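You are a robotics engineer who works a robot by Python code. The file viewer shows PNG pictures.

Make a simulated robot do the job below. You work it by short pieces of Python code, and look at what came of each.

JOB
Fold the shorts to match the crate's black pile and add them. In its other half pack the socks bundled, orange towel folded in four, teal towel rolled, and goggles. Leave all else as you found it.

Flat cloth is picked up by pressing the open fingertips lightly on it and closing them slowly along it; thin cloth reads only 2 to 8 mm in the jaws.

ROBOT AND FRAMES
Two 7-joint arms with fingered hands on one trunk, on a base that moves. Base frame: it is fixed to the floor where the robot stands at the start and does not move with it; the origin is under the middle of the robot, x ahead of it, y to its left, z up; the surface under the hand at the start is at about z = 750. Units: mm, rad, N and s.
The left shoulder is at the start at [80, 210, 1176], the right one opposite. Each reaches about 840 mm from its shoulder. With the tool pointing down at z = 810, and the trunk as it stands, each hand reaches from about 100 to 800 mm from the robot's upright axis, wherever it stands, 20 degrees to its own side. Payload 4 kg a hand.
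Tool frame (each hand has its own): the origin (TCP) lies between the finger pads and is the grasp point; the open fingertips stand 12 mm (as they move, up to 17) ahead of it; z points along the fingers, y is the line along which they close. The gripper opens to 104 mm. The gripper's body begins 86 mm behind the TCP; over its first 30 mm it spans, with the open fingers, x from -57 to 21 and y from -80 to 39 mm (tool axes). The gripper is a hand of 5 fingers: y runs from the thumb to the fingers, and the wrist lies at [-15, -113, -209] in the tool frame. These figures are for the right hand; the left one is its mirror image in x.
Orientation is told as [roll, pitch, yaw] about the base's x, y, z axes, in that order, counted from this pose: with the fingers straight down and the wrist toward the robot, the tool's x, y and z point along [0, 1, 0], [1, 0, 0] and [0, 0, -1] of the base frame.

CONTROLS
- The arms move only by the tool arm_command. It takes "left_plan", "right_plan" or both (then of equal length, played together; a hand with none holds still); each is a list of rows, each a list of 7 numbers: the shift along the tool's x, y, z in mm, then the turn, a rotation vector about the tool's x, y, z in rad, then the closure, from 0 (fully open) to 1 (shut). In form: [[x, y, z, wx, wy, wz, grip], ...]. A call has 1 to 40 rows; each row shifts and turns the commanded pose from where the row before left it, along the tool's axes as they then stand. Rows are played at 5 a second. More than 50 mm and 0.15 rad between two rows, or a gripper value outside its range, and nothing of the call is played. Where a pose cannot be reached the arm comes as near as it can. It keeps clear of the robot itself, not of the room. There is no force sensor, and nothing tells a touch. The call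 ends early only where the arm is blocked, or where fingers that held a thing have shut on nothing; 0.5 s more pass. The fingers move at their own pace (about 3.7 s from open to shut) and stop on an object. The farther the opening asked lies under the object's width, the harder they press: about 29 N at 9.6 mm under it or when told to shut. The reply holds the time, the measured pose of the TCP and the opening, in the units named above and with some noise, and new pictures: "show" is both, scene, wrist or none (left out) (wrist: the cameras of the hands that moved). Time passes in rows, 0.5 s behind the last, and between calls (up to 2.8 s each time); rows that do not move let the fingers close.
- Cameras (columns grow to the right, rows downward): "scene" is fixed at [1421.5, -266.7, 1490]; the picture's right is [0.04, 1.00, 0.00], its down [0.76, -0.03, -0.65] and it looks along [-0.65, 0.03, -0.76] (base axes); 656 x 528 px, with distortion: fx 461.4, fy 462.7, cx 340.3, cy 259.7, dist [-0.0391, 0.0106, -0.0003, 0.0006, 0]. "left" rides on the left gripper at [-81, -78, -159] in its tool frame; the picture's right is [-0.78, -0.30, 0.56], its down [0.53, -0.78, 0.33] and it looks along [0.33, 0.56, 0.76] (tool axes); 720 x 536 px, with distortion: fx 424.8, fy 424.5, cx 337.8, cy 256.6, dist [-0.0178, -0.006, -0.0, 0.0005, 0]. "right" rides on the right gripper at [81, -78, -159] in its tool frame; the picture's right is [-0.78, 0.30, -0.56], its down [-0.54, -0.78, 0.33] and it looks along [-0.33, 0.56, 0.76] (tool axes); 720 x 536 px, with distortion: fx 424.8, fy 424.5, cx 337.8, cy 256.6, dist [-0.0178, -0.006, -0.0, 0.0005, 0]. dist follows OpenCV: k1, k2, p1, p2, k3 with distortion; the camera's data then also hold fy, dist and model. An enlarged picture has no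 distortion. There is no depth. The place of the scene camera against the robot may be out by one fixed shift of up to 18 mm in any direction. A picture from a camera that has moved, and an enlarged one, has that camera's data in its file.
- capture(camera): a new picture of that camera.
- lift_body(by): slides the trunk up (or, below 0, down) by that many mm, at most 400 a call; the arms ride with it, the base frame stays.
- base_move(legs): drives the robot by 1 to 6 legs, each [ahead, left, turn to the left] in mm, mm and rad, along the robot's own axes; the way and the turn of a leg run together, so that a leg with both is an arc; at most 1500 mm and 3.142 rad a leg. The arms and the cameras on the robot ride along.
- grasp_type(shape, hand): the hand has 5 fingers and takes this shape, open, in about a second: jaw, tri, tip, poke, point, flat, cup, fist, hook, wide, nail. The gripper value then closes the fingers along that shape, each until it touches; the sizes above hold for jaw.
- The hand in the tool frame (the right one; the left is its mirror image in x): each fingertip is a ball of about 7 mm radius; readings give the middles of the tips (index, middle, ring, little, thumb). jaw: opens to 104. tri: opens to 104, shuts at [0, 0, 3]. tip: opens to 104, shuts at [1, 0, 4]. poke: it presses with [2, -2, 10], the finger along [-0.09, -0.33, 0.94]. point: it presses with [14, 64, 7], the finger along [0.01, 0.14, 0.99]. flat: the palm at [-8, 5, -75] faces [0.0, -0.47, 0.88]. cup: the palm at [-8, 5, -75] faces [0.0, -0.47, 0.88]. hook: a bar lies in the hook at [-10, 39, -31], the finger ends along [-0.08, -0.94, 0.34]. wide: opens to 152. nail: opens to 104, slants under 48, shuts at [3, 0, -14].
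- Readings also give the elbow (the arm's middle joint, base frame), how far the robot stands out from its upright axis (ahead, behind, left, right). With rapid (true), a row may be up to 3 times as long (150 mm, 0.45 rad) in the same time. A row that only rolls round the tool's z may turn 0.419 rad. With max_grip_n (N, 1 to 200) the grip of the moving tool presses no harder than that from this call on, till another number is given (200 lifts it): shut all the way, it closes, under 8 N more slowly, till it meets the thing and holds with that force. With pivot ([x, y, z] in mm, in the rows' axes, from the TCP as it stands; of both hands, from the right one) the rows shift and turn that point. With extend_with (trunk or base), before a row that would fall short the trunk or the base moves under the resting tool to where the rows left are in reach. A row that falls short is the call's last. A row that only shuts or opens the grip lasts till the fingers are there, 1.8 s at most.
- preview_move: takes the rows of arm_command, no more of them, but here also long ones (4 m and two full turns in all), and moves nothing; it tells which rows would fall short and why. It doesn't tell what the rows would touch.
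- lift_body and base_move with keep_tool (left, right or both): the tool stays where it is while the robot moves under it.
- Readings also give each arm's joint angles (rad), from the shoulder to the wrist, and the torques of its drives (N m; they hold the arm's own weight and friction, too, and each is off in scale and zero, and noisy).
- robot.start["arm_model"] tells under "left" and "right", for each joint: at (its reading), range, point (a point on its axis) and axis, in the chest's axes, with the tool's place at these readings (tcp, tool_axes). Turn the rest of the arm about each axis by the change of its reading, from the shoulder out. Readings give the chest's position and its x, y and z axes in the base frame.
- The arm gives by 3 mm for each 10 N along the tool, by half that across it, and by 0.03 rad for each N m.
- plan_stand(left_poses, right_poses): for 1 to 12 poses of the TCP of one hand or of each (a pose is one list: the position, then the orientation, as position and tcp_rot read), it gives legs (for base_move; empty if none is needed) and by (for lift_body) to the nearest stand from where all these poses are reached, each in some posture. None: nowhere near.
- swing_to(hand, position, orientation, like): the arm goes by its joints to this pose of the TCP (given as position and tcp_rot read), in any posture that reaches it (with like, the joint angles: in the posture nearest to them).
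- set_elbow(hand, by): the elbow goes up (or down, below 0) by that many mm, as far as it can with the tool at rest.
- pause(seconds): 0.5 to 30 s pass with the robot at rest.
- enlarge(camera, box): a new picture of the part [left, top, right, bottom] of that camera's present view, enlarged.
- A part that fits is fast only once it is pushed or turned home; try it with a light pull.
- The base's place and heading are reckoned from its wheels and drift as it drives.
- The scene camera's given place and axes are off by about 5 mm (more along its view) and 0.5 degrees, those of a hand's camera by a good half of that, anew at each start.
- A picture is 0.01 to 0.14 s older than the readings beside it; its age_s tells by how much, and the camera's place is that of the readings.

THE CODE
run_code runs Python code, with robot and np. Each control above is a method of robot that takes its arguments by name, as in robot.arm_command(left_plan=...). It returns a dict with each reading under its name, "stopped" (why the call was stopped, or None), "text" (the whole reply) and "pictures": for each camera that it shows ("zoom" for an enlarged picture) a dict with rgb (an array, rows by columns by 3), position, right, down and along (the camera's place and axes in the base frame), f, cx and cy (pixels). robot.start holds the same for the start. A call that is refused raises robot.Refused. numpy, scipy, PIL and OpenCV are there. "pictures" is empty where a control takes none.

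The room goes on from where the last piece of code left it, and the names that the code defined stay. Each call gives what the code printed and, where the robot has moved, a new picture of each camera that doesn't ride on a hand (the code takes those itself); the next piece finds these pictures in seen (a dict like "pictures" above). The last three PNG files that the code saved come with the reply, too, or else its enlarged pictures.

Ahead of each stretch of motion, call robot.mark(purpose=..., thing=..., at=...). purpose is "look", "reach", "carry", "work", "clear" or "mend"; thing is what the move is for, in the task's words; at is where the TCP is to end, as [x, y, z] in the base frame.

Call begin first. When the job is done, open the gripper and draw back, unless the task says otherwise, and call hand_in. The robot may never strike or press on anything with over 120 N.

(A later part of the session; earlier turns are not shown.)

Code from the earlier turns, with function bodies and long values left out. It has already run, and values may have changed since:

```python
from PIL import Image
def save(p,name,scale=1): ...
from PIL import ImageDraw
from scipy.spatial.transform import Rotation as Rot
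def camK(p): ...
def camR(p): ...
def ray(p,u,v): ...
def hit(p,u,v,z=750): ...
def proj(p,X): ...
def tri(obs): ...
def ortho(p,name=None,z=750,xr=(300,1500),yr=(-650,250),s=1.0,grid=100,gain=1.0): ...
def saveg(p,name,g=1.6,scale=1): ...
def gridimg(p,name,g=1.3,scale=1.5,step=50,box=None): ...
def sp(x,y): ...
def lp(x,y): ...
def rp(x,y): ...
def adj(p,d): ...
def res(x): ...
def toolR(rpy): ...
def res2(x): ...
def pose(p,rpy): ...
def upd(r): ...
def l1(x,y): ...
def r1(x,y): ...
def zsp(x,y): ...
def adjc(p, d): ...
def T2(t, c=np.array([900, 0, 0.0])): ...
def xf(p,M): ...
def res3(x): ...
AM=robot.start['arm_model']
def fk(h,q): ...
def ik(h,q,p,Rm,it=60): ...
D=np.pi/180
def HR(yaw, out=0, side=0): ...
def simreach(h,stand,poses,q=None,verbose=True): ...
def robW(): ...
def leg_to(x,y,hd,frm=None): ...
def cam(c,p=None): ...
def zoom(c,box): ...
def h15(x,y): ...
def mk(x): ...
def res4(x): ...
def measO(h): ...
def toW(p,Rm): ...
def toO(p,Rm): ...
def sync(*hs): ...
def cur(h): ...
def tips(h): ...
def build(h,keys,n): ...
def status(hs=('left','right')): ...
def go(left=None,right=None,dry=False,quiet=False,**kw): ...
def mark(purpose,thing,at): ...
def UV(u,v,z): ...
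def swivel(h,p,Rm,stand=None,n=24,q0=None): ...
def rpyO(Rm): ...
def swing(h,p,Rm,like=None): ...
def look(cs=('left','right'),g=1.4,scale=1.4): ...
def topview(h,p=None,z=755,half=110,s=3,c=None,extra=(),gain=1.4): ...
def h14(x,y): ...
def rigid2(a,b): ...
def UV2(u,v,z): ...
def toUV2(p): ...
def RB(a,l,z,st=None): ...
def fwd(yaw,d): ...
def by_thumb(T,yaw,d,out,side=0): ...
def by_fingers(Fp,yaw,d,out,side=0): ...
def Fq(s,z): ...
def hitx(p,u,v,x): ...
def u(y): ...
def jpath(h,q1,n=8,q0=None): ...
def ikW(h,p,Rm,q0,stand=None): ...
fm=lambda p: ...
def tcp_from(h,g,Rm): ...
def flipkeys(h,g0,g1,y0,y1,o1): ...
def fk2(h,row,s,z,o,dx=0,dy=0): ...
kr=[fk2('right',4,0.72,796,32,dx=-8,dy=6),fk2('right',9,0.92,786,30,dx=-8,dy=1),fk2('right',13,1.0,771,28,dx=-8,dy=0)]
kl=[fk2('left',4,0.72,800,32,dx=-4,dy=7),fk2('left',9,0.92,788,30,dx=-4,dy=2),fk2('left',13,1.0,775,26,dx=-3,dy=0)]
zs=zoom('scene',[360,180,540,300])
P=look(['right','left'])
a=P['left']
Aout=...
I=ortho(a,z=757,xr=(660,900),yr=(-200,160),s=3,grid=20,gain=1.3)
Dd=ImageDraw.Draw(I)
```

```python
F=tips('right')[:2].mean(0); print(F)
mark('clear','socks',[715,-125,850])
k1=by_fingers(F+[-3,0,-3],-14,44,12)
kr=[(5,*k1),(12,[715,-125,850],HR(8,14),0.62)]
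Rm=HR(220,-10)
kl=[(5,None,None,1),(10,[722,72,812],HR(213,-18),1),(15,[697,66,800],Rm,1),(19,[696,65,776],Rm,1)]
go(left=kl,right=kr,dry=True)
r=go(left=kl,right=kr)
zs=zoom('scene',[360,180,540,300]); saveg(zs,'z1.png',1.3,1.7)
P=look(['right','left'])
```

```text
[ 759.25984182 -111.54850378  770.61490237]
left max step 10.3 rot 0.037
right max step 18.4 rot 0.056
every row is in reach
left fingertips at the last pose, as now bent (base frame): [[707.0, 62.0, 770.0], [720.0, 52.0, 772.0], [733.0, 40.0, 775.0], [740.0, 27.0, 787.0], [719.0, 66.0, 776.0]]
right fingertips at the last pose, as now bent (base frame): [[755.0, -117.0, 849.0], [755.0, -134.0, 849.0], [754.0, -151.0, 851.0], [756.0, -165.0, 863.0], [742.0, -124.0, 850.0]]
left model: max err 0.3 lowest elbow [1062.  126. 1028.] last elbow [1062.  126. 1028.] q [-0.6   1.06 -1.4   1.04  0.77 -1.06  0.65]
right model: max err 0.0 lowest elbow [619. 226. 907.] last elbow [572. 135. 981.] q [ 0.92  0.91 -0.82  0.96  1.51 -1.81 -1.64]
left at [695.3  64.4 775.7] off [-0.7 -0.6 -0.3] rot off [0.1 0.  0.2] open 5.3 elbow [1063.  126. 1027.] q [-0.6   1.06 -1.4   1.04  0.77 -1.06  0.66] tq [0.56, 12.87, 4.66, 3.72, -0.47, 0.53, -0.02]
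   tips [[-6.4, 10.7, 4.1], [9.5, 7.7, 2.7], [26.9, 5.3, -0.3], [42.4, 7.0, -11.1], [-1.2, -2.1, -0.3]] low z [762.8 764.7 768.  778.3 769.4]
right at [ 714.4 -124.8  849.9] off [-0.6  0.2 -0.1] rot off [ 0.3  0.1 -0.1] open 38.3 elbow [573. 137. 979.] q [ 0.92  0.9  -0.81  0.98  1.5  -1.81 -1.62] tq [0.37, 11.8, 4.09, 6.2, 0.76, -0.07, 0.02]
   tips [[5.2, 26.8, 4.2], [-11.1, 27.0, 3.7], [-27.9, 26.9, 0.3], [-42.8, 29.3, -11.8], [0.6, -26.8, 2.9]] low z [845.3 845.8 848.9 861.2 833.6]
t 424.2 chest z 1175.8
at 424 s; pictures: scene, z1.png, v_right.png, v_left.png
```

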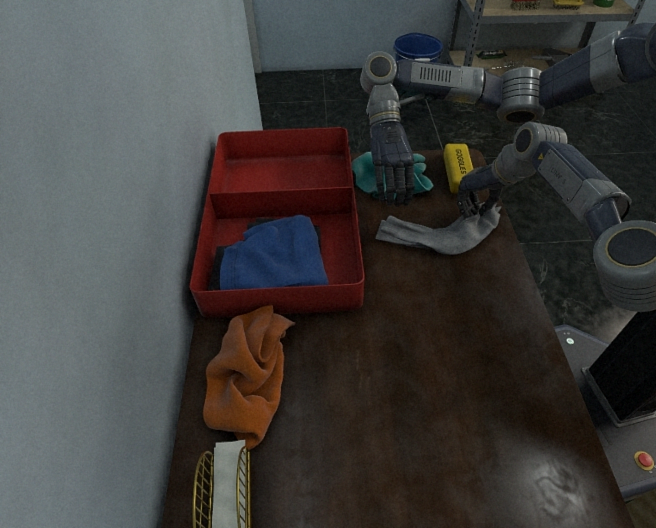

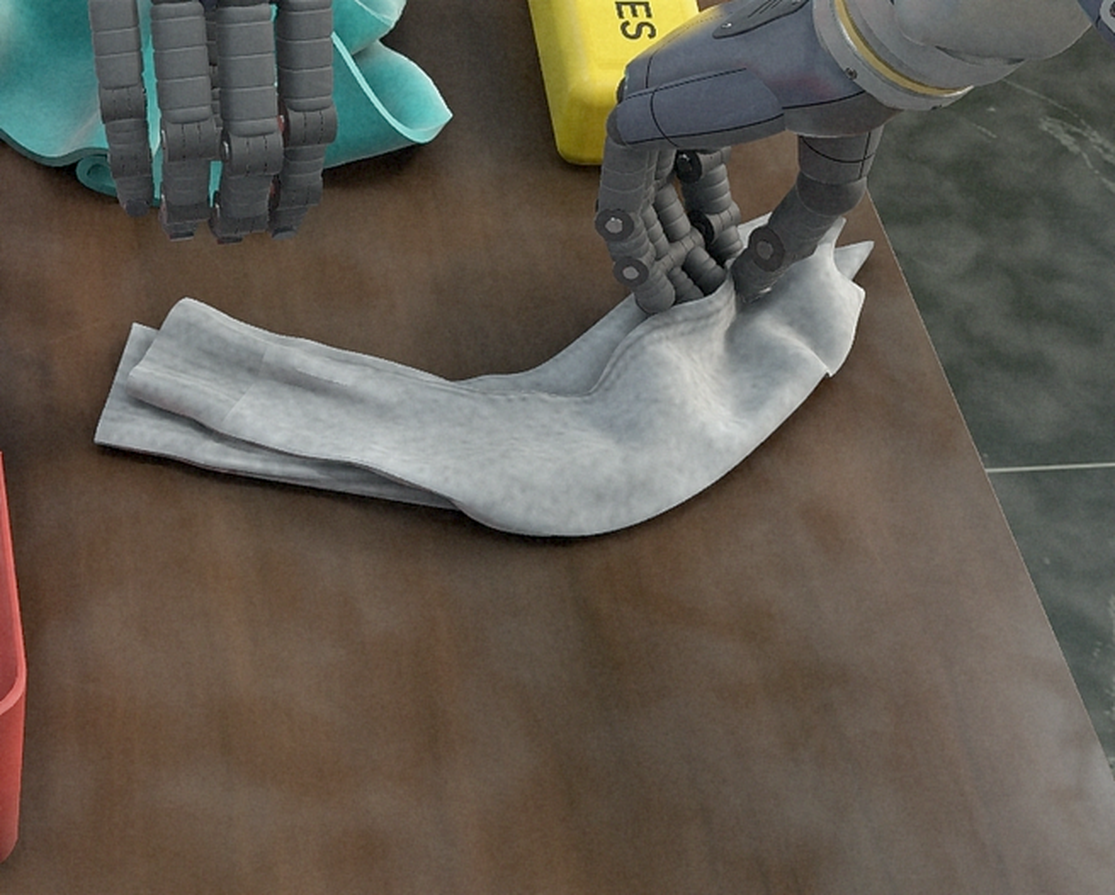

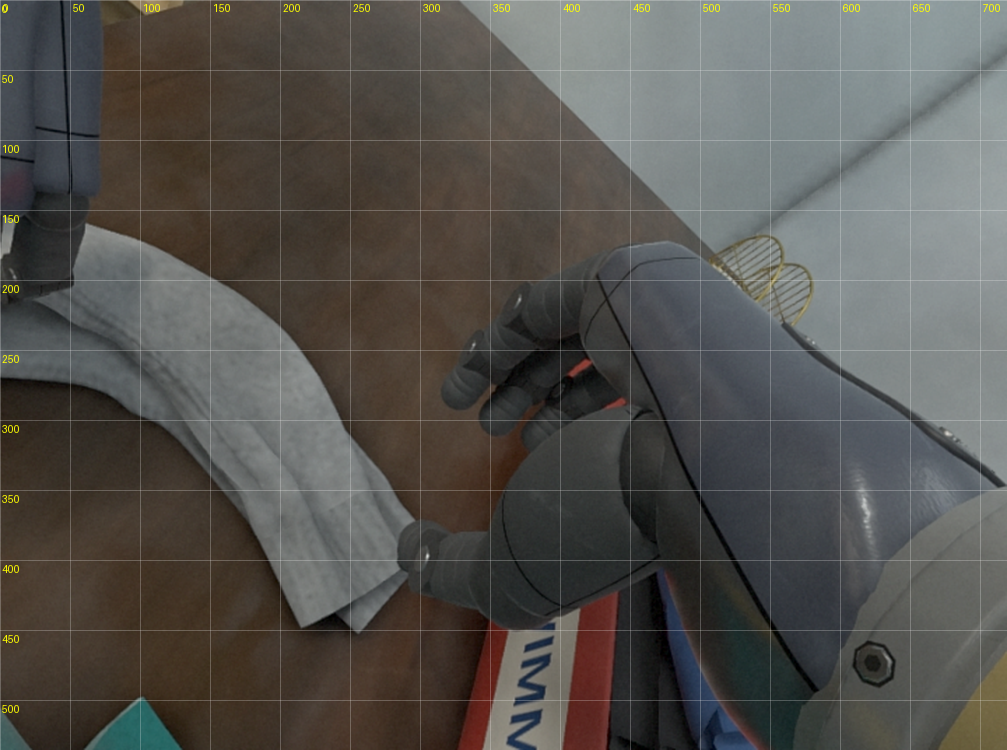

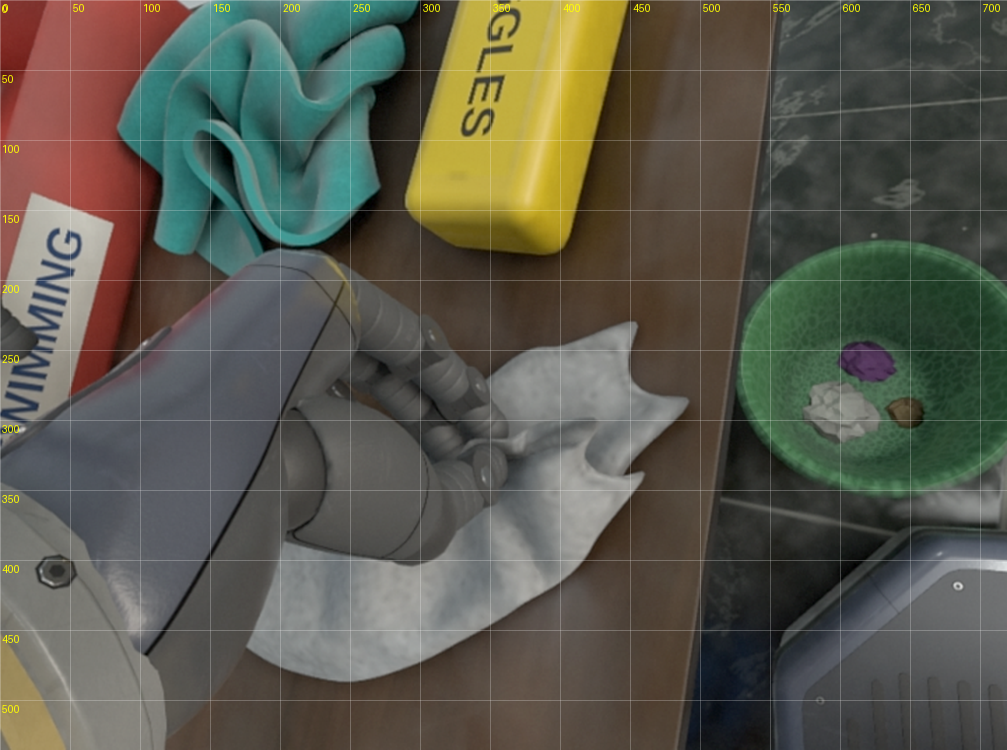

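```python
T=tips('left'); print(T.round())
F=T[:2].mean(0); F0=F+13*u(226); F0[2]=768
# by_fingers uses the point on the tool's mid-plane
k1=by_fingers(F0,228,56,-3)
F1=F0.copy(); F1[2]=758
k2=by_fingers(F1,228,56,-3)
mark('work','socks',k2[0])
r=go(left=[(8,*k1),(11,*k2)],max_grip_n=200)
zs=zoom('scene',[360,180,540,300]); saveg(zs,'z1.png',1.3,1.7)
P=look(['left'])
```

```text
[[684.  63. 770.]
 [696.  53. 772.]
 [709.  40. 775.]
 [716.  26. 785.]
 [696.  67. 776.]]
left at [698.3  68.3 765.7] off [-1.  -0.7  2.2] rot off [ 0.2 -0.1 -0.1] open 40.5 elbow [1079.  135. 1008.] q [-0.55  0.98 -1.44  1.16  0.51 -1.05  0.94] tq [0.31, 9.84, 3.9, 3.42, -0.57, 0.43, 0.01]
   tips [[-5.7, 28.1, 4.2], [10.2, 28.5, 4.4], [26.5, 29.1, 0.3], [43.2, 30.0, -11.9], [-0.1, -28.9, 2.6]] low z [752.9 752.7 756.8 768.9 757.7]
t 426.7 chest z 1175.9
at 427 s; pictures: scene, z1.png, v_left.png
```

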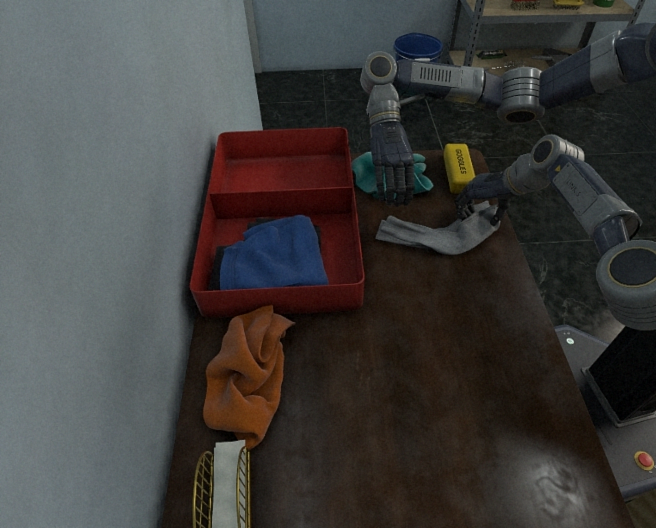

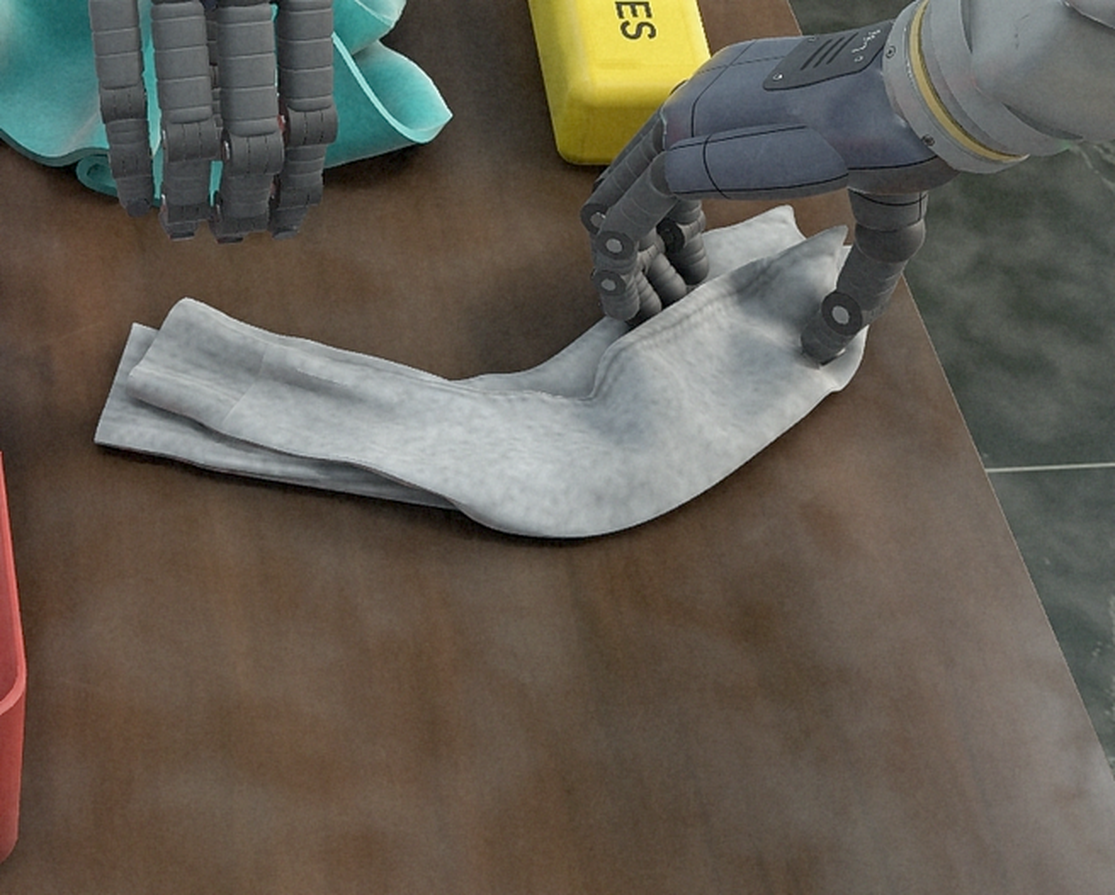

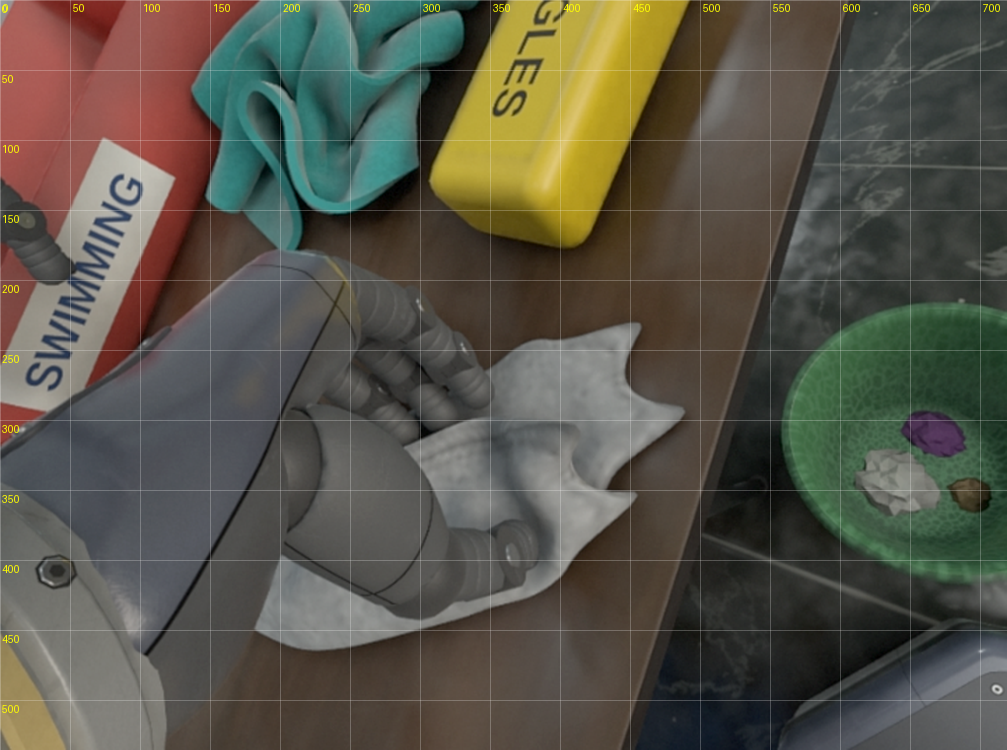

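```python
F2=F1+[0,0,0.5]
r=go(left=[(2,*by_fingers(F2,228,56,1.5)),(7,*by_fingers(F2,242,40,0))])
P=look(['left'])
```

```text
left at [689.4  65.6 764.2] off [-0.8 -0.5  1.7] rot off [-0.1  0.1  0.1] open 20.9 elbow [1056.  146. 1001.] q [-0.65  0.96 -1.4   1.11  0.34 -1.18  1.25] tq [0.99, 10.16, 3.37, 3.33, -0.74, 0.08, 0.0]
   tips [[-6.6, 17.4, 4.0], [11.4, 19.4, 4.2], [27.3, 14.4, 0.9], [42.5, 16.0, -11.9], [-0.2, -15.3, 2.7]] low z [753.2 753.  756.3 769.1 754.5]
t 428.6 chest z 1175.6
at 429 s; pictures: scene, v_left.png
```

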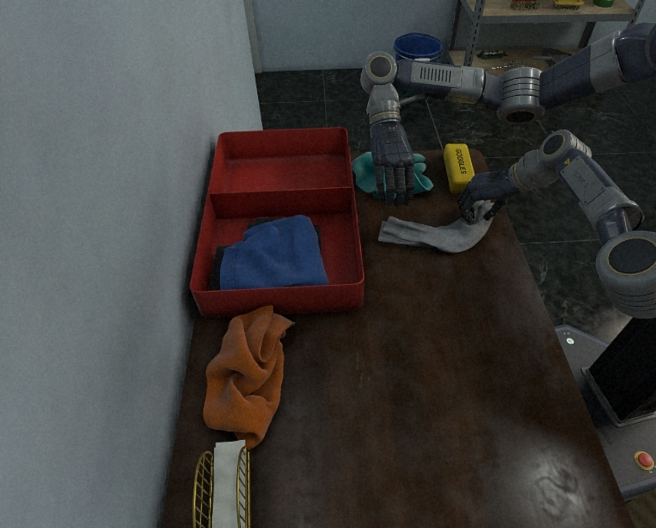

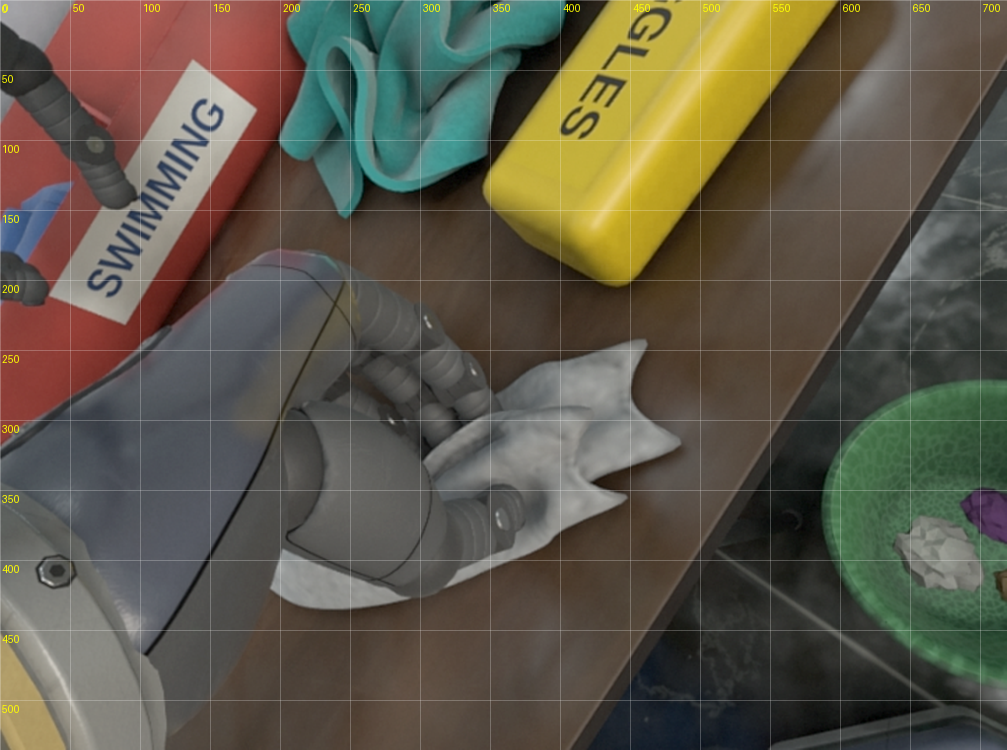

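```python
p,Rm=cur('left')
mark('clear','socks',[950,20,870])
kl=[(3,p+[2,3,6],None,0.66),(7,p+[25,10,60],HR(232,2),0.62),(19,[950,20,870],HR(190,18),0.6)]
kr=[(7,None,None,None),(14,[690,-20,870],HR(-15,10),0.55),(22,[672,80,835],HR(-35,6),0.5)]
go(left=kl,right=kr,dry=True)
r=go(left=kl,right=kr)
zs=zoom('scene',[360,170,540,290]); saveg(zs,'z1.png',1.3,1.7)
P=look(['right'])
a=ortho(P['right'],z=757,xr=(600,840),yr=(-80,160),s=2.8,grid=20,gain=1.3);b=ortho(zs,z=757,xr=(600,840),yr=(-80,160),s=2.8,grid=20,gain=1.3)
Image.fromarray(np.hstack([np.array(a),np.array(b)])).save('o1.png')
```

```text
left max step 28.7 rot 0.065
right max step 20.9 rot 0.058
right hand would fall short: row 21, 22 (row 21: joint 1, 6 at its end (1 is at the shoulder); short by 16.0 mm and 0.052 rad; another posture of the arm reaches the last pose; with extend_with the robot looks for a place from which the rows are in reach)
left fingertips at the last pose, as now bent (base frame): [[955.0, 29.0, 872.0], [958.0, 12.0, 872.0], [967.0, -2.0, 874.0], [972.0, -17.0, 887.0], [989.0, 30.0, 864.0]]
right fingertips at the last pose, as now bent (base frame): [[720.0, 69.0, 834.0], [711.0, 55.0, 834.0], [701.0, 41.0, 838.0], [694.0, 28.0, 850.0], [672.0, 93.0, 829.0]]
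left model: max err 0.2 lowest elbow [1056.  147. 1001.] last elbow [1369.  204. 1065.] q [ 0.66  1.18 -1.77  1.69  1.83 -0.66 -0.86]
right model: max err 28.9 lowest elbow [735. 310. 876.] last elbow [735. 310. 876.] q [ 1.84  0.05 -0.88  2.    0.85 -1.98 -1.33]
!! None {'right hand out of reach, approached as far as the arm can': 'row 21 (row 21: joint 1, 6 at its end (1 is at the shoulder); short by 16.0 mm and 0.052 rad)'}
left at [950.   19.3 871.5] off [-0.  -0.7  1.5] rot off [ 0.2  0.  -0.1] open 42.1 elbow [1371.  201. 1070.] q [ 0.66  1.2  -1.77  1.7   1.85 -0.64 -0.86] tq [0.33, 8.57, 5.38, 3.28, 0.34, 0.82, 0.01]
   tips [[-5.8, 28.3, 3.6], [10.8, 26.8, 3.8], [27.7, 27.5, 1.2], [43.5, 31.5, -11.6], [0.1, -29.6, 2.5]] low z [869.8 869.1 871.8 885.1 853. ]
right at [674.8  55.2 849.9] off [  2.8 -24.8  14.9] rot off [-0.4 -1.1  5.1] open 50.3 elbow [694. 315. 879.] q [ 1.85  0.18 -0.94  1.99  1.04 -2.02 -1.26] tq [-0.05, 3.58, 1.12, 5.7, 0.68, 0.53, 0.06]
   tips [[6.0, 32.9, 4.8], [-10.7, 32.3, 4.1], [-28.0, 32.6, 0.4], [-42.7, 35.9, -12.4], [0.2, -33.0, 3.2]] low z [842.2 842.8 846.4 859.4 835.6]
t 433.5 chest z 1175.6
at 433 s; pictures: scene, z1.png, v_right.png, o1.png
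```

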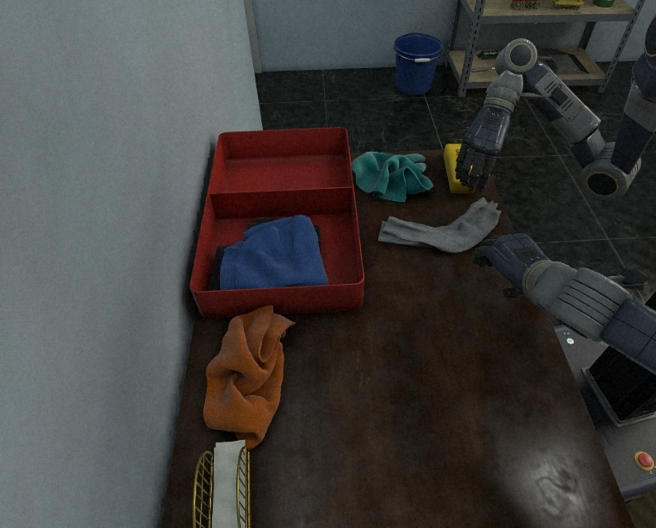

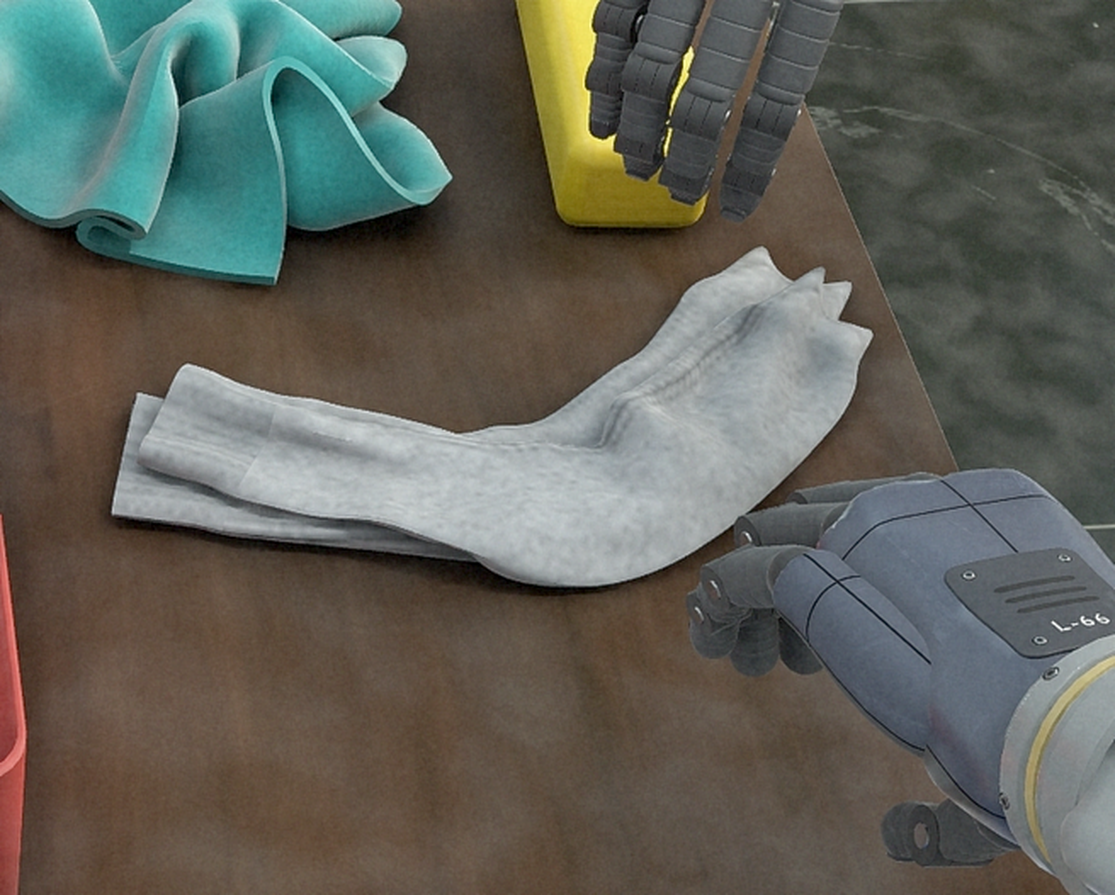

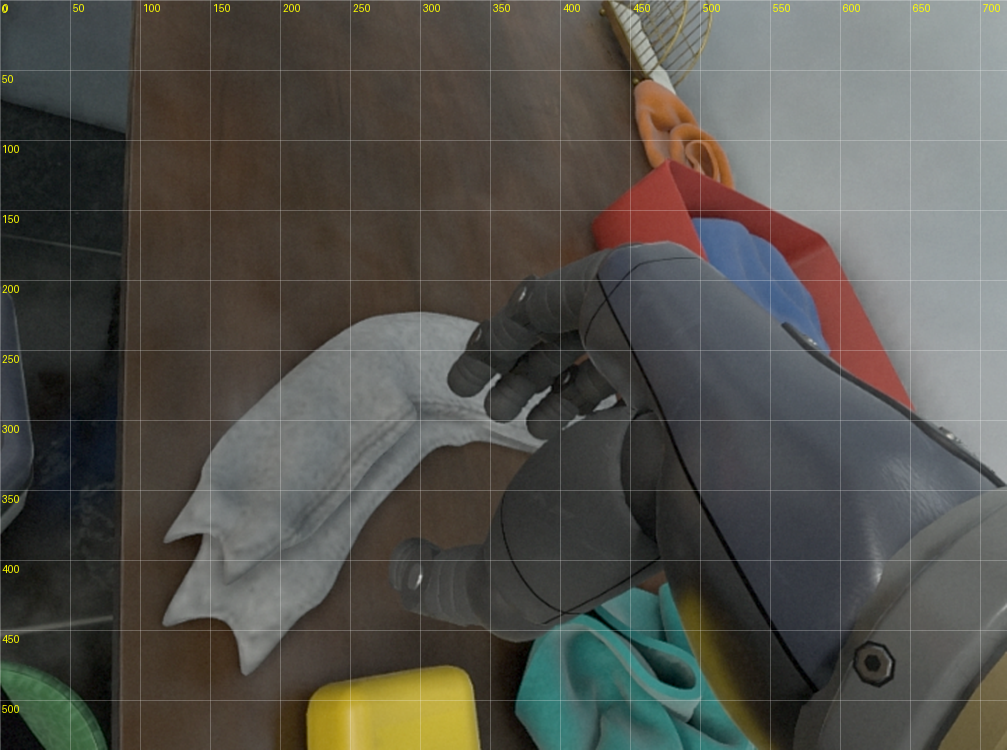

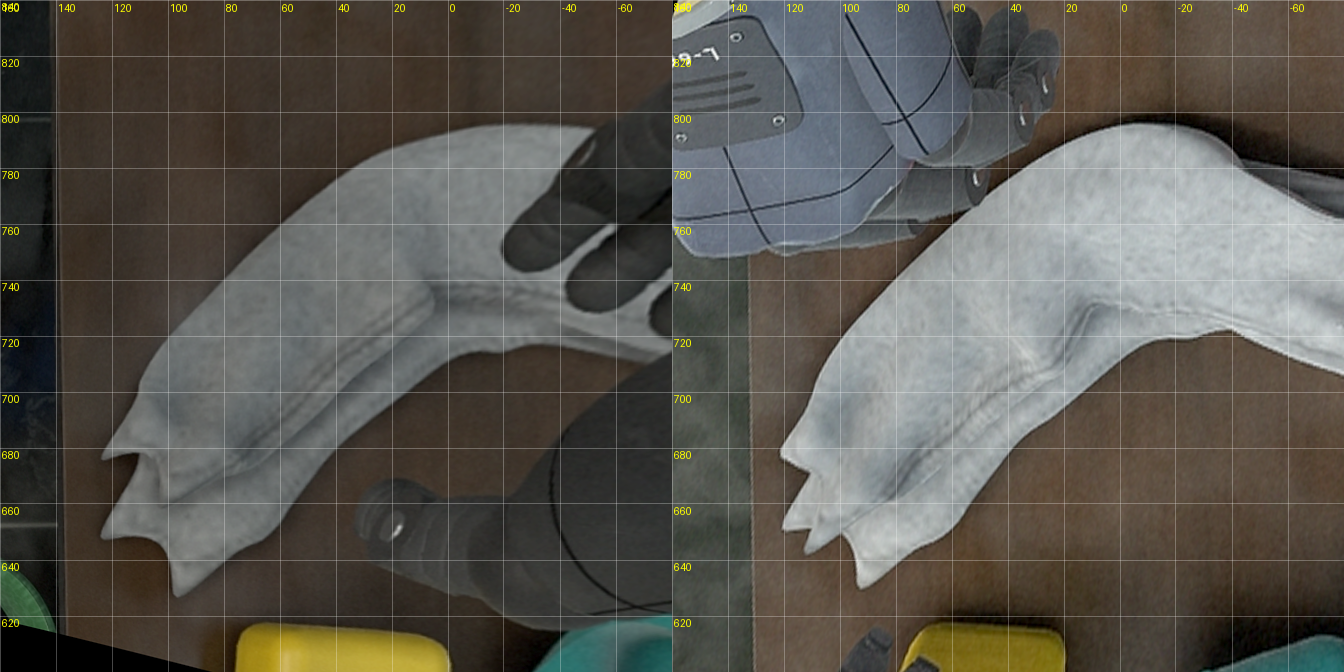

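```python
sync('right')
def ikfix(h,q,p,Rm,j=2,it=80):
    q=np.array(q,float); lo,hi=np.array(AM[h]['range']).T
    idx=[i for i in range(7) if i!=j]
    for _ in range(it):
        P_,Rc,pts,axs=fk(h,q)
        e=np.r_[p-P_,200*Rot.from_matrix(Rm@Rc.T).as_rotvec()]
        if np.linalg.norm(e)<0.3: break
        J=np.vstack([np.cross(axs,P_-pts).T,200*axs.T])[:,idx]
        dq=J.T@np.linalg.solve(J@J.T+100*np.eye(6),e); dq*=min(1,0.3/max(1e-9,abs(dq).max())); q[idx]+=dq
    return q,np.linalg.norm(e),pts,min((q-lo).min(),(hi-q).min())
def scan(h,p,Rm,stand=None,q3s=(-2.0,-1.6,-1.2,-0.8,-0.4,0.3,0.8,1.3),show=True):
    x,y,hd,zc=stand or robW(); Rb=Rot.from_euler('z',hd*D).as_matrix(); o=np.array([x,y,zc]); out=[]
    for q3 in q3s:
        q,e,pts,m=ikfix(h,[0.6-0.5*q3,0.9,q3,1.4,-q3*0.9,-1.3,0],Rb.T@(np.array(p)-o),Rb.T@Rm)
        out.append((q3,m if e<1 else -9,q,Rb@pts[3]+o))
    if show: print(np.round(p),' '.join('%.1f:%.2f(z%d)'%(a,m,el[2]) for a,m,q,el in out))
    return out
for p,yaw in [([675,88,765],-36),([720,55,775],-40),([770,-20,780],-75),([760,-80,780],-100),([850,-30,775],10),([900,-30,775],-20)]:
    for o in (40,0,-50):
        print('yaw',yaw,'out',o,end=' '); scan('right',p,HR(yaw,o))
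```

```text
yaw -36 out 40 [675  88 765] -2.0:-0.85(z928) -1.6:-9.00(z876) -1.2:-0.96(z883) -0.8:-0.41(z877) -0.4:-0.12(z877) 0.3:-0.08(z877) 0.8:-0.04(z877) 1.3:-9.00(z885)
yaw -36 out 0 [675  88 765] -2.0:-9.00(z919) -1.6:-9.00(z876) -1.2:-9.00(z931) -0.8:-0.07(z886) -0.4:0.09(z882) 0.3:0.16(z882) 0.8:0.25(z886) 1.3:-9.00(z927)
yaw -36 out -50 [675  88 765] -2.0:0.44(z1044) -1.6:0.00(z895) -1.2:-0.02(z876) -0.8:-0.01(z875) -0.4:-0.01(z875) 0.3:0.00(z875) 0.8:0.01(z875) 1.3:0.03(z877)
yaw -40 out 40 [720  55 775] -2.0:-9.00(z925) -1.6:-9.00(z881) -1.2:-9.00(z882) -0.8:-0.48(z895) -0.4:0.03(z886) 0.3:0.19(z885) 0.8:0.40(z895) 1.3:-9.00(z883)
yaw -40 out 0 [720  55 775] -2.0:-9.00(z950) -1.6:-9.00(z885) -1.2:-9.00(z905) -0.8:0.16(z890) -0.4:0.25(z884) 0.3:0.34(z884) 0.8:0.45(z890) 1.3:-9.00(z935)
yaw -40 out -50 [720  55 775] -2.0:0.56(z1091) -1.6:0.11(z951) -1.2:-0.05(z894) -0.8:-0.08(z881) -0.4:-0.07(z878) 0.3:-0.06(z877) 0.8:-0.02(z881) 1.3:0.09(z902)
yaw -75 out 40 [770 -20 780] -2.0:-9.00(z893) -1.6:-9.00(z879) -1.2:-9.00(z906) -0.8:-9.00(z934) -0.4:0.18(z966) 0.3:0.50(z947) 0.8:-9.00(z972) 1.3:-9.00(z933)
yaw -75 out 0 [770 -20 780] -2.0:-9.00(z950) -1.6:-9.00(z882) -1.2:-9.00(z894) -0.8:0.53(z890) -0.4:0.53(z884) 0.3:0.53(z884) 0.8:0.53(z890) 1.3:-9.00(z891)
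yaw -75 out -50 [770 -20 780] -2.0:0.57(z1130) -1.6:0.36(z1030) -1.2:0.12(z957) -0.8:0.00(z920) -0.4:-0.05(z905) 0.3:-0.05(z903) 0.8:0.02(z920) 1.3:0.21(z971)
yaw -100 out 40 [760 -80 780] -2.0:-9.00(z907) -1.6:-9.00(z878) -1.2:-9.00(z912) -0.8:-9.00(z956) -0.4:0.69(z915) 0.3:0.72(z911) 0.8:-9.00(z975) 1.3:-9.00(z881)
yaw -100 out 0 [760 -80 780] -2.0:0.57(z1037) -1.6:0.37(z885) -1.2:0.61(z875) -0.8:0.69(z875) -0.4:0.69(z875) 0.3:0.69(z875) 0.8:0.69(z875) 1.3:0.68(z876)
yaw -100 out -50 [760 -80 780] -2.0:0.57(z1134) -1.6:0.47(z1056) -1.2:0.26(z991) -0.8:0.13(z952) -0.4:0.05(z932) 0.3:0.04(z930) 0.8:0.10(z952) 1.3:0.27(z1005)
yaw 10 out 40 [850 -30 775] -2.0:0.12(z1028) -1.6:0.58(z964) -1.2:0.41(z922) -0.8:0.26(z901) -0.4:0.15(z892) 0.3:-0.01(z891) 0.8:-0.12(z901) 1.3:-0.23(z930)
yaw 10 out 0 [850 -30 775] -2.0:0.57(z1103) -1.6:0.77(z988) -1.2:0.46(z921) -0.8:0.29(z896) -0.4:0.19(z887) 0.3:0.08(z886) 0.8:0.01(z896) 1.3:-0.03(z932)
yaw 10 out -50 [850 -30 775] -2.0:0.57(z1122) -1.6:0.33(z1013) -1.2:0.14(z940) -0.8:0.07(z908) -0.4:0.06(z896) 0.3:0.10(z894) 0.8:0.18(z908) 1.3:0.37(z953)
yaw -20 out 40 [900 -30 775] -2.0:0.24(z937) -1.6:-9.00(z877) -1.2:0.15(z879) -0.8:0.58(z877) -0.4:0.60(z877) 0.3:0.63(z877) 0.8:0.66(z877) 1.3:-9.00(z885)
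yaw -20 out 0 [900 -30 775] -2.0:0.57(z1073) -1.6:0.74(z937) -1.2:0.65(z889) -0.8:0.56(z879) -0.4:0.52(z877) 0.3:0.47(z876) 0.8:0.42(z879) 1.3:0.36(z894)
yaw -20 out -50 [900 -30 775] -2.0:0.57(z1130) -1.6:0.40(z1045) -1.2:0.20(z978) -0.8:0.09(z939) -0.4:0.05(z921) 0.3:0.08(z919) 0.8:0.17(z939) 1.3:0.37(z992)
at 433 s; pictures: none, as the robot has not moved
```

```python
c0=np.array([748,-9,0.]); 
g=1-(103-14)/104
p0=c0+[0,0,765.0]; R_0=HR(-80.5,0)
p1=np.array([985,-18,765.0]); R_1=HR(-18,0)
kr=[(7,p0+[0,0,30],R_0,g),(11,p0,R_0,g),(12,None,None,g),(28,p1,R_1,g)]
kl=[(10,[1080,30,900],HR(195,15),0.6),(24,[1190,70,900],HR(215,15),0.6)]
go(left=kl,right=kr,dry=True)
```

```text
left max step 15.6 rot 0.025
right max step 28.0 rot 0.127
every row is in reach
left fingertips at the last pose, as now bent (base frame): [[1186.0, 72.0, 905.0], [1197.0, 59.0, 904.0], [1207.0, 45.0, 907.0], [1216.0, 34.0, 921.0], [1234.0, 101.0, 891.0]]
right fingertips at the last pose, as now bent (base frame): [[1044.0, -14.0, 760.0], [1038.0, -30.0, 760.0], [1034.0, -46.0, 764.0], [1033.0, -61.0, 776.0], [979.0, -1.0, 761.0]]
left model: max err 0.3 lowest elbow [1379.  211. 1072.] last elbow [1434.  434. 1099.] q [ 1.52  1.3  -1.81  1.94  1.97 -0.83 -1.01]
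right model: max err 2.5 lowest elbow [723. 313. 876.] last elbow [922. 301. 940.] q [ 1.84 -0.66 -1.57  1.65 -0.03 -1.5  -1.38]
at 433 s; pictures: scene
```

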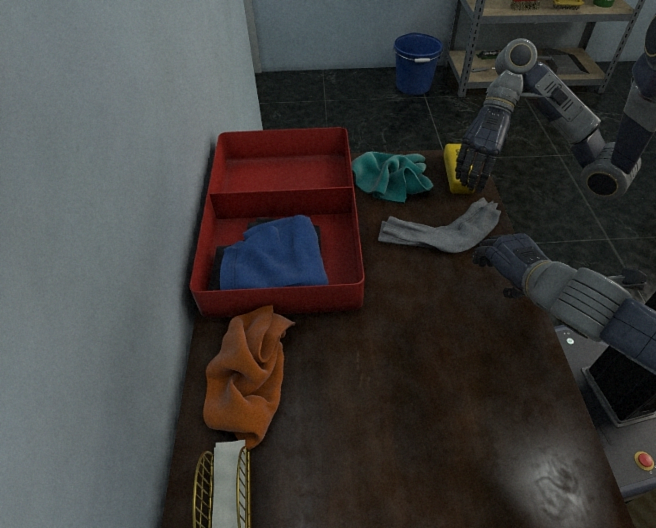

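```python
def scan2(h,p,Rm,stand=None,q2s=(0.4,0.6,0.8,1.0,1.2,1.4),show=True):
    x,y,hd,zc=stand or robW(); Rb=Rot.from_euler('z',hd*D).as_matrix(); o=np.array([x,y,zc]); out=[]
    for q2 in q2s:
        best=None
        for q5,q6,q7 in [(1.3,-1.2,-0.3),(1.5,-0.8,-1.5),(0.5,-1.2,1.0)]:
            q,e,pts,m=ikfix(h,[1.0,q2,-1.4,1.5,q5,q6,q7],Rb.T@(np.array(p)-o),Rb.T@Rm,j=1)
            m=m if e<1 and q[2]<0 else -9
            if best is None or m>best[1]: best=(q2,m,q,Rb@pts[3]+o)
            if m>0: break
        out.append(best)
    if show: print(np.round(p),' '.join('%.1f:%.2f'%(a,m) for a,m,q,el in out))
    return out
o=scan2('right',p0+[0,0,35],R_0)
for a in o: print(a[0],a[2].round(2),a[3].round())
scan2('right',p1,R_1)
for p,yaw in [([862,-48,765],27),([920,-25,778],25),([985,-10,780],-5),([1050,-50,780],-35)]:
    for oo in (40,0,-50):
        print('yaw',yaw,'out',oo,end=' '); scan2('right',p,HR(yaw,oo))
```

```text
[748.  -9. 800.] 0.4:-0.38 0.6:-0.11 0.8:0.06 1.0:0.21 1.2:0.36 1.4:0.28
0.4 [ 2.24  0.4  -2.19  2.12  0.27 -1.22  0.11] [631. 369. 904.]
0.6 [ 1.98  0.6  -2.09  2.12  0.31 -1.16  0.36] [567. 351. 934.]
0.8 [ 1.8   0.8  -2.09  2.12  0.33 -1.08  0.6 ] [515. 323. 974.]
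1.0 [ 1.65  1.   -2.12  2.12  0.33 -1.01  0.85] [ 478.  286. 1023.]
1.2 [ 1.5   1.2  -2.19  2.12  0.31 -0.93  1.13] [ 458.  240. 1079.]
1.4 [ 1.34  1.4  -2.29  2.12  0.26 -0.86  1.44] [ 458.  189. 1139.]
[985. -18. 765.] 0.4:0.81 0.6:0.93 0.8:0.89 1.0:0.73 1.2:0.56 1.4:0.38
yaw 27 out 40 [862 -48 765] 0.4:-9.00 0.6:-9.00 0.8:0.20 1.0:0.20 1.2:-0.66 1.4:-9.00
yaw 27 out 0 [862 -48 765] 0.4:-9.00 0.6:0.28 0.8:0.50 1.0:0.70 1.2:0.72 1.4:0.45
yaw 27 out -50 [862 -48 765] 0.4:0.15 0.6:0.18 0.8:0.27 1.0:0.41 1.2:0.58 1.4:0.48
yaw 25 out 40 [920 -25 778] 0.4:-9.00 0.6:0.26 0.8:0.47 1.0:0.19 1.2:-0.36 1.4:-9.00
yaw 25 out 0 [920 -25 778] 0.4:-9.00 0.6:0.39 0.8:0.60 1.0:0.80 1.2:0.73 1.4:0.49
yaw 25 out -50 [920 -25 778] 0.4:-9.00 0.6:0.11 0.8:0.20 1.0:0.34 1.2:0.51 1.4:0.54
yaw -5 out 40 [985 -10 780] 0.4:0.59 0.6:0.65 0.8:0.33 1.0:0.40 1.2:0.18 1.4:-0.18
yaw -5 out 0 [985 -10 780] 0.4:0.65 0.6:0.81 0.8:0.96 1.0:0.81 1.2:0.64 1.4:0.45
yaw -5 out -50 [985 -10 780] 0.4:-9.00 0.6:-9.00 0.8:0.14 1.0:0.28 1.2:0.46 1.4:0.57
yaw -35 out 40 [1050  -50  780] 0.4:0.62 0.6:0.55 0.8:0.44 1.0:0.30 1.2:0.10 1.4:-0.23
yaw -35 out 0 [1050  -50  780] 0.4:0.82 0.6:0.92 0.8:1.03 1.0:0.88 1.2:0.68 1.4:0.47
yaw -35 out -50 [1050  -50  780] 0.4:-9.00 0.6:-9.00 0.8:-9.00 1.0:-9.00 1.2:0.34 1.4:0.18
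at 433 s; pictures: none, as the robot has not moved
```

```python
qR,e,el=ikW('right',p0+[0,0,55],R_0,[1.6,1.05,-2.1,2.12,0.33,-1.0,0.9]); print(qR.round(2),e,el); jpath('right',qR,n=4)
mark('reach','socks',p0)
swing('right',p0+[0,0,55],R_0,qR)
kr=[(9,p0+[0,0,12],R_0,g),(11,p0,R_0,g)]
kl=[(11,[1190,70,900],HR(215,15),0.6)]
go(left=kl,right=kr+[(12,None,None,g),(28,p1,R_1,g)],dry=True)
```

```text
[ 1.61  1.08 -2.08  2.17  0.39 -1.04  0.9 ] 0.0035021667416226766 [ 468.15836225  272.37542355 1042.35982833]
0.0 [675.  57. 852.] z [ 0.11 -0.06 -0.99] elbow [695. 315. 879.]
0.25 [670.  22. 852.] z [-0.06  0.1  -0.99] elbow [625. 318. 898.]
0.5 [684.  -9. 848.] z [-0.14  0.12 -0.98] elbow [560. 310. 933.]
0.75 [713. -24. 838.] z [-0.12  0.05 -0.99] elbow [507. 294. 982.]
1.0 [748.  -9. 820.] z [-0. -0. -1.] elbow [ 468.  272. 1042.]
None {}
right at [747.7  -8.8 819.8] off [-0.3  0.2 -0.2] rot off [0.1 0.2 0.2] open 50.4 elbow [ 470.  277. 1036.] q [ 1.62  1.05 -2.07  2.18  0.39 -1.05  0.87] tq [0.13, 6.57, 5.25, 5.57, -0.35, 0.71, -0.03]
   tips [[6.0, 32.9, 4.8], [-10.7, 32.3, 4.1], [-28.0, 32.6, 0.4], [-42.7, 35.9, -12.4], [0.2, -33.0, 3.2]] low z [807.9 808.6 812.4 825.2 809.7]
t 436.4 chest z 1175.7
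left max step 31.8 rot 0.040
right max step 28.0 rot 0.068
every row is in reach
left fingertips at the last pose, as now bent (base frame): [[1186.0, 72.0, 904.0], [1197.0, 59.0, 904.0], [1207.0, 46.0, 907.0], [1216.0, 34.0, 921.0], [1234.0, 101.0, 891.0]]
right fingertips at the last pose, as now bent (base frame): [[1044.0, -13.0, 761.0], [1038.0, -29.0, 761.0], [1034.0, -45.0, 765.0], [1033.0, -61.0, 777.0], [979.0, 0.0, 762.0]]
left model: max err 0.3 lowest elbow [1390.  228. 1073.] last elbow [1435.  433. 1103.] q [ 1.52  1.31 -1.82  1.94  1.99 -0.81 -1.02]
right model: max err 0.2 lowest elbow [ 483.  288. 1015.] last elbow [ 609.   30. 1116.] q [ 0.58  1.33 -2.12  1.64  1.06 -0.42  0.3 ]
at 436 s; pictures: scene
```

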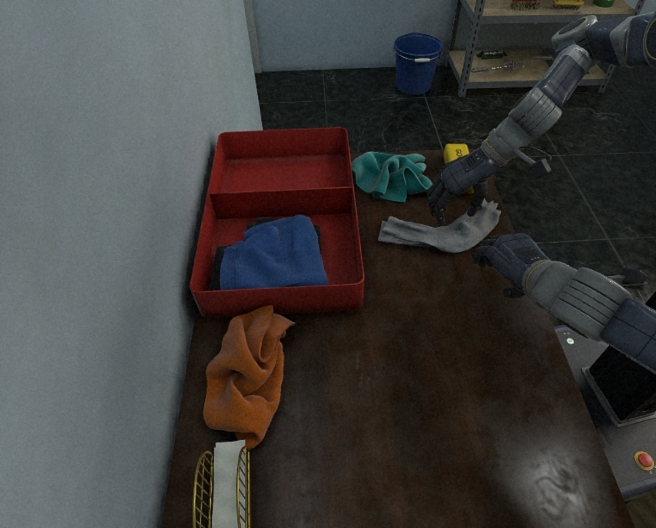

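```python
mark('carry','socks',p1)
r=go(left=kl,right=kr+[(12,None,None,g),(28,p1,R_1,g)])
zs=zoom('scene',[370,260,540,430]); saveg(zs,'z1.png',1.3,1.5)
P=look(['right','left'])
```

```text
left at [1189.8   69.2  900.7] off [-0.2 -0.8  0.7] rot off [-0.1 -0.1 -0.1] open 42.1 elbow [1435.  434. 1105.] q [ 1.52  1.32 -1.81  1.95  1.98 -0.81 -1.02] tq [0.46, 7.0, 4.63, 2.79, 0.53, 0.67, 0.02]
   tips [[-5.8, 28.3, 3.6], [10.8, 26.8, 3.8], [27.7, 27.5, 1.2], [43.5, 31.5, -11.6], [0.1, -29.6, 2.5]] low z [897.5 897.  899.7 913.2 883.6]
right at [985.3 -18.1 765.2] off [ 0.3 -0.1  0.2] rot off [ 0.2 -0.2  0.2] open 90.0 elbow [ 607.   30. 1117.] q [ 0.58  1.34 -2.12  1.65  1.05 -0.42  0.3 ] tq [0.58, 10.05, 5.55, 1.88, 0.0, 0.9, -0.02]
   tips [[5.8, 52.5, 4.0], [-11.0, 51.5, 3.5], [-27.3, 51.8, -0.7], [-42.4, 52.7, -16.3], [-0.3, -53.0, 2.8]] low z [754.3 754.8 758.9 774.4 755.3]
t 443.1 chest z 1175.5
at 443 s; pictures: scene, z1.png, v_right.png, v_left.png
```

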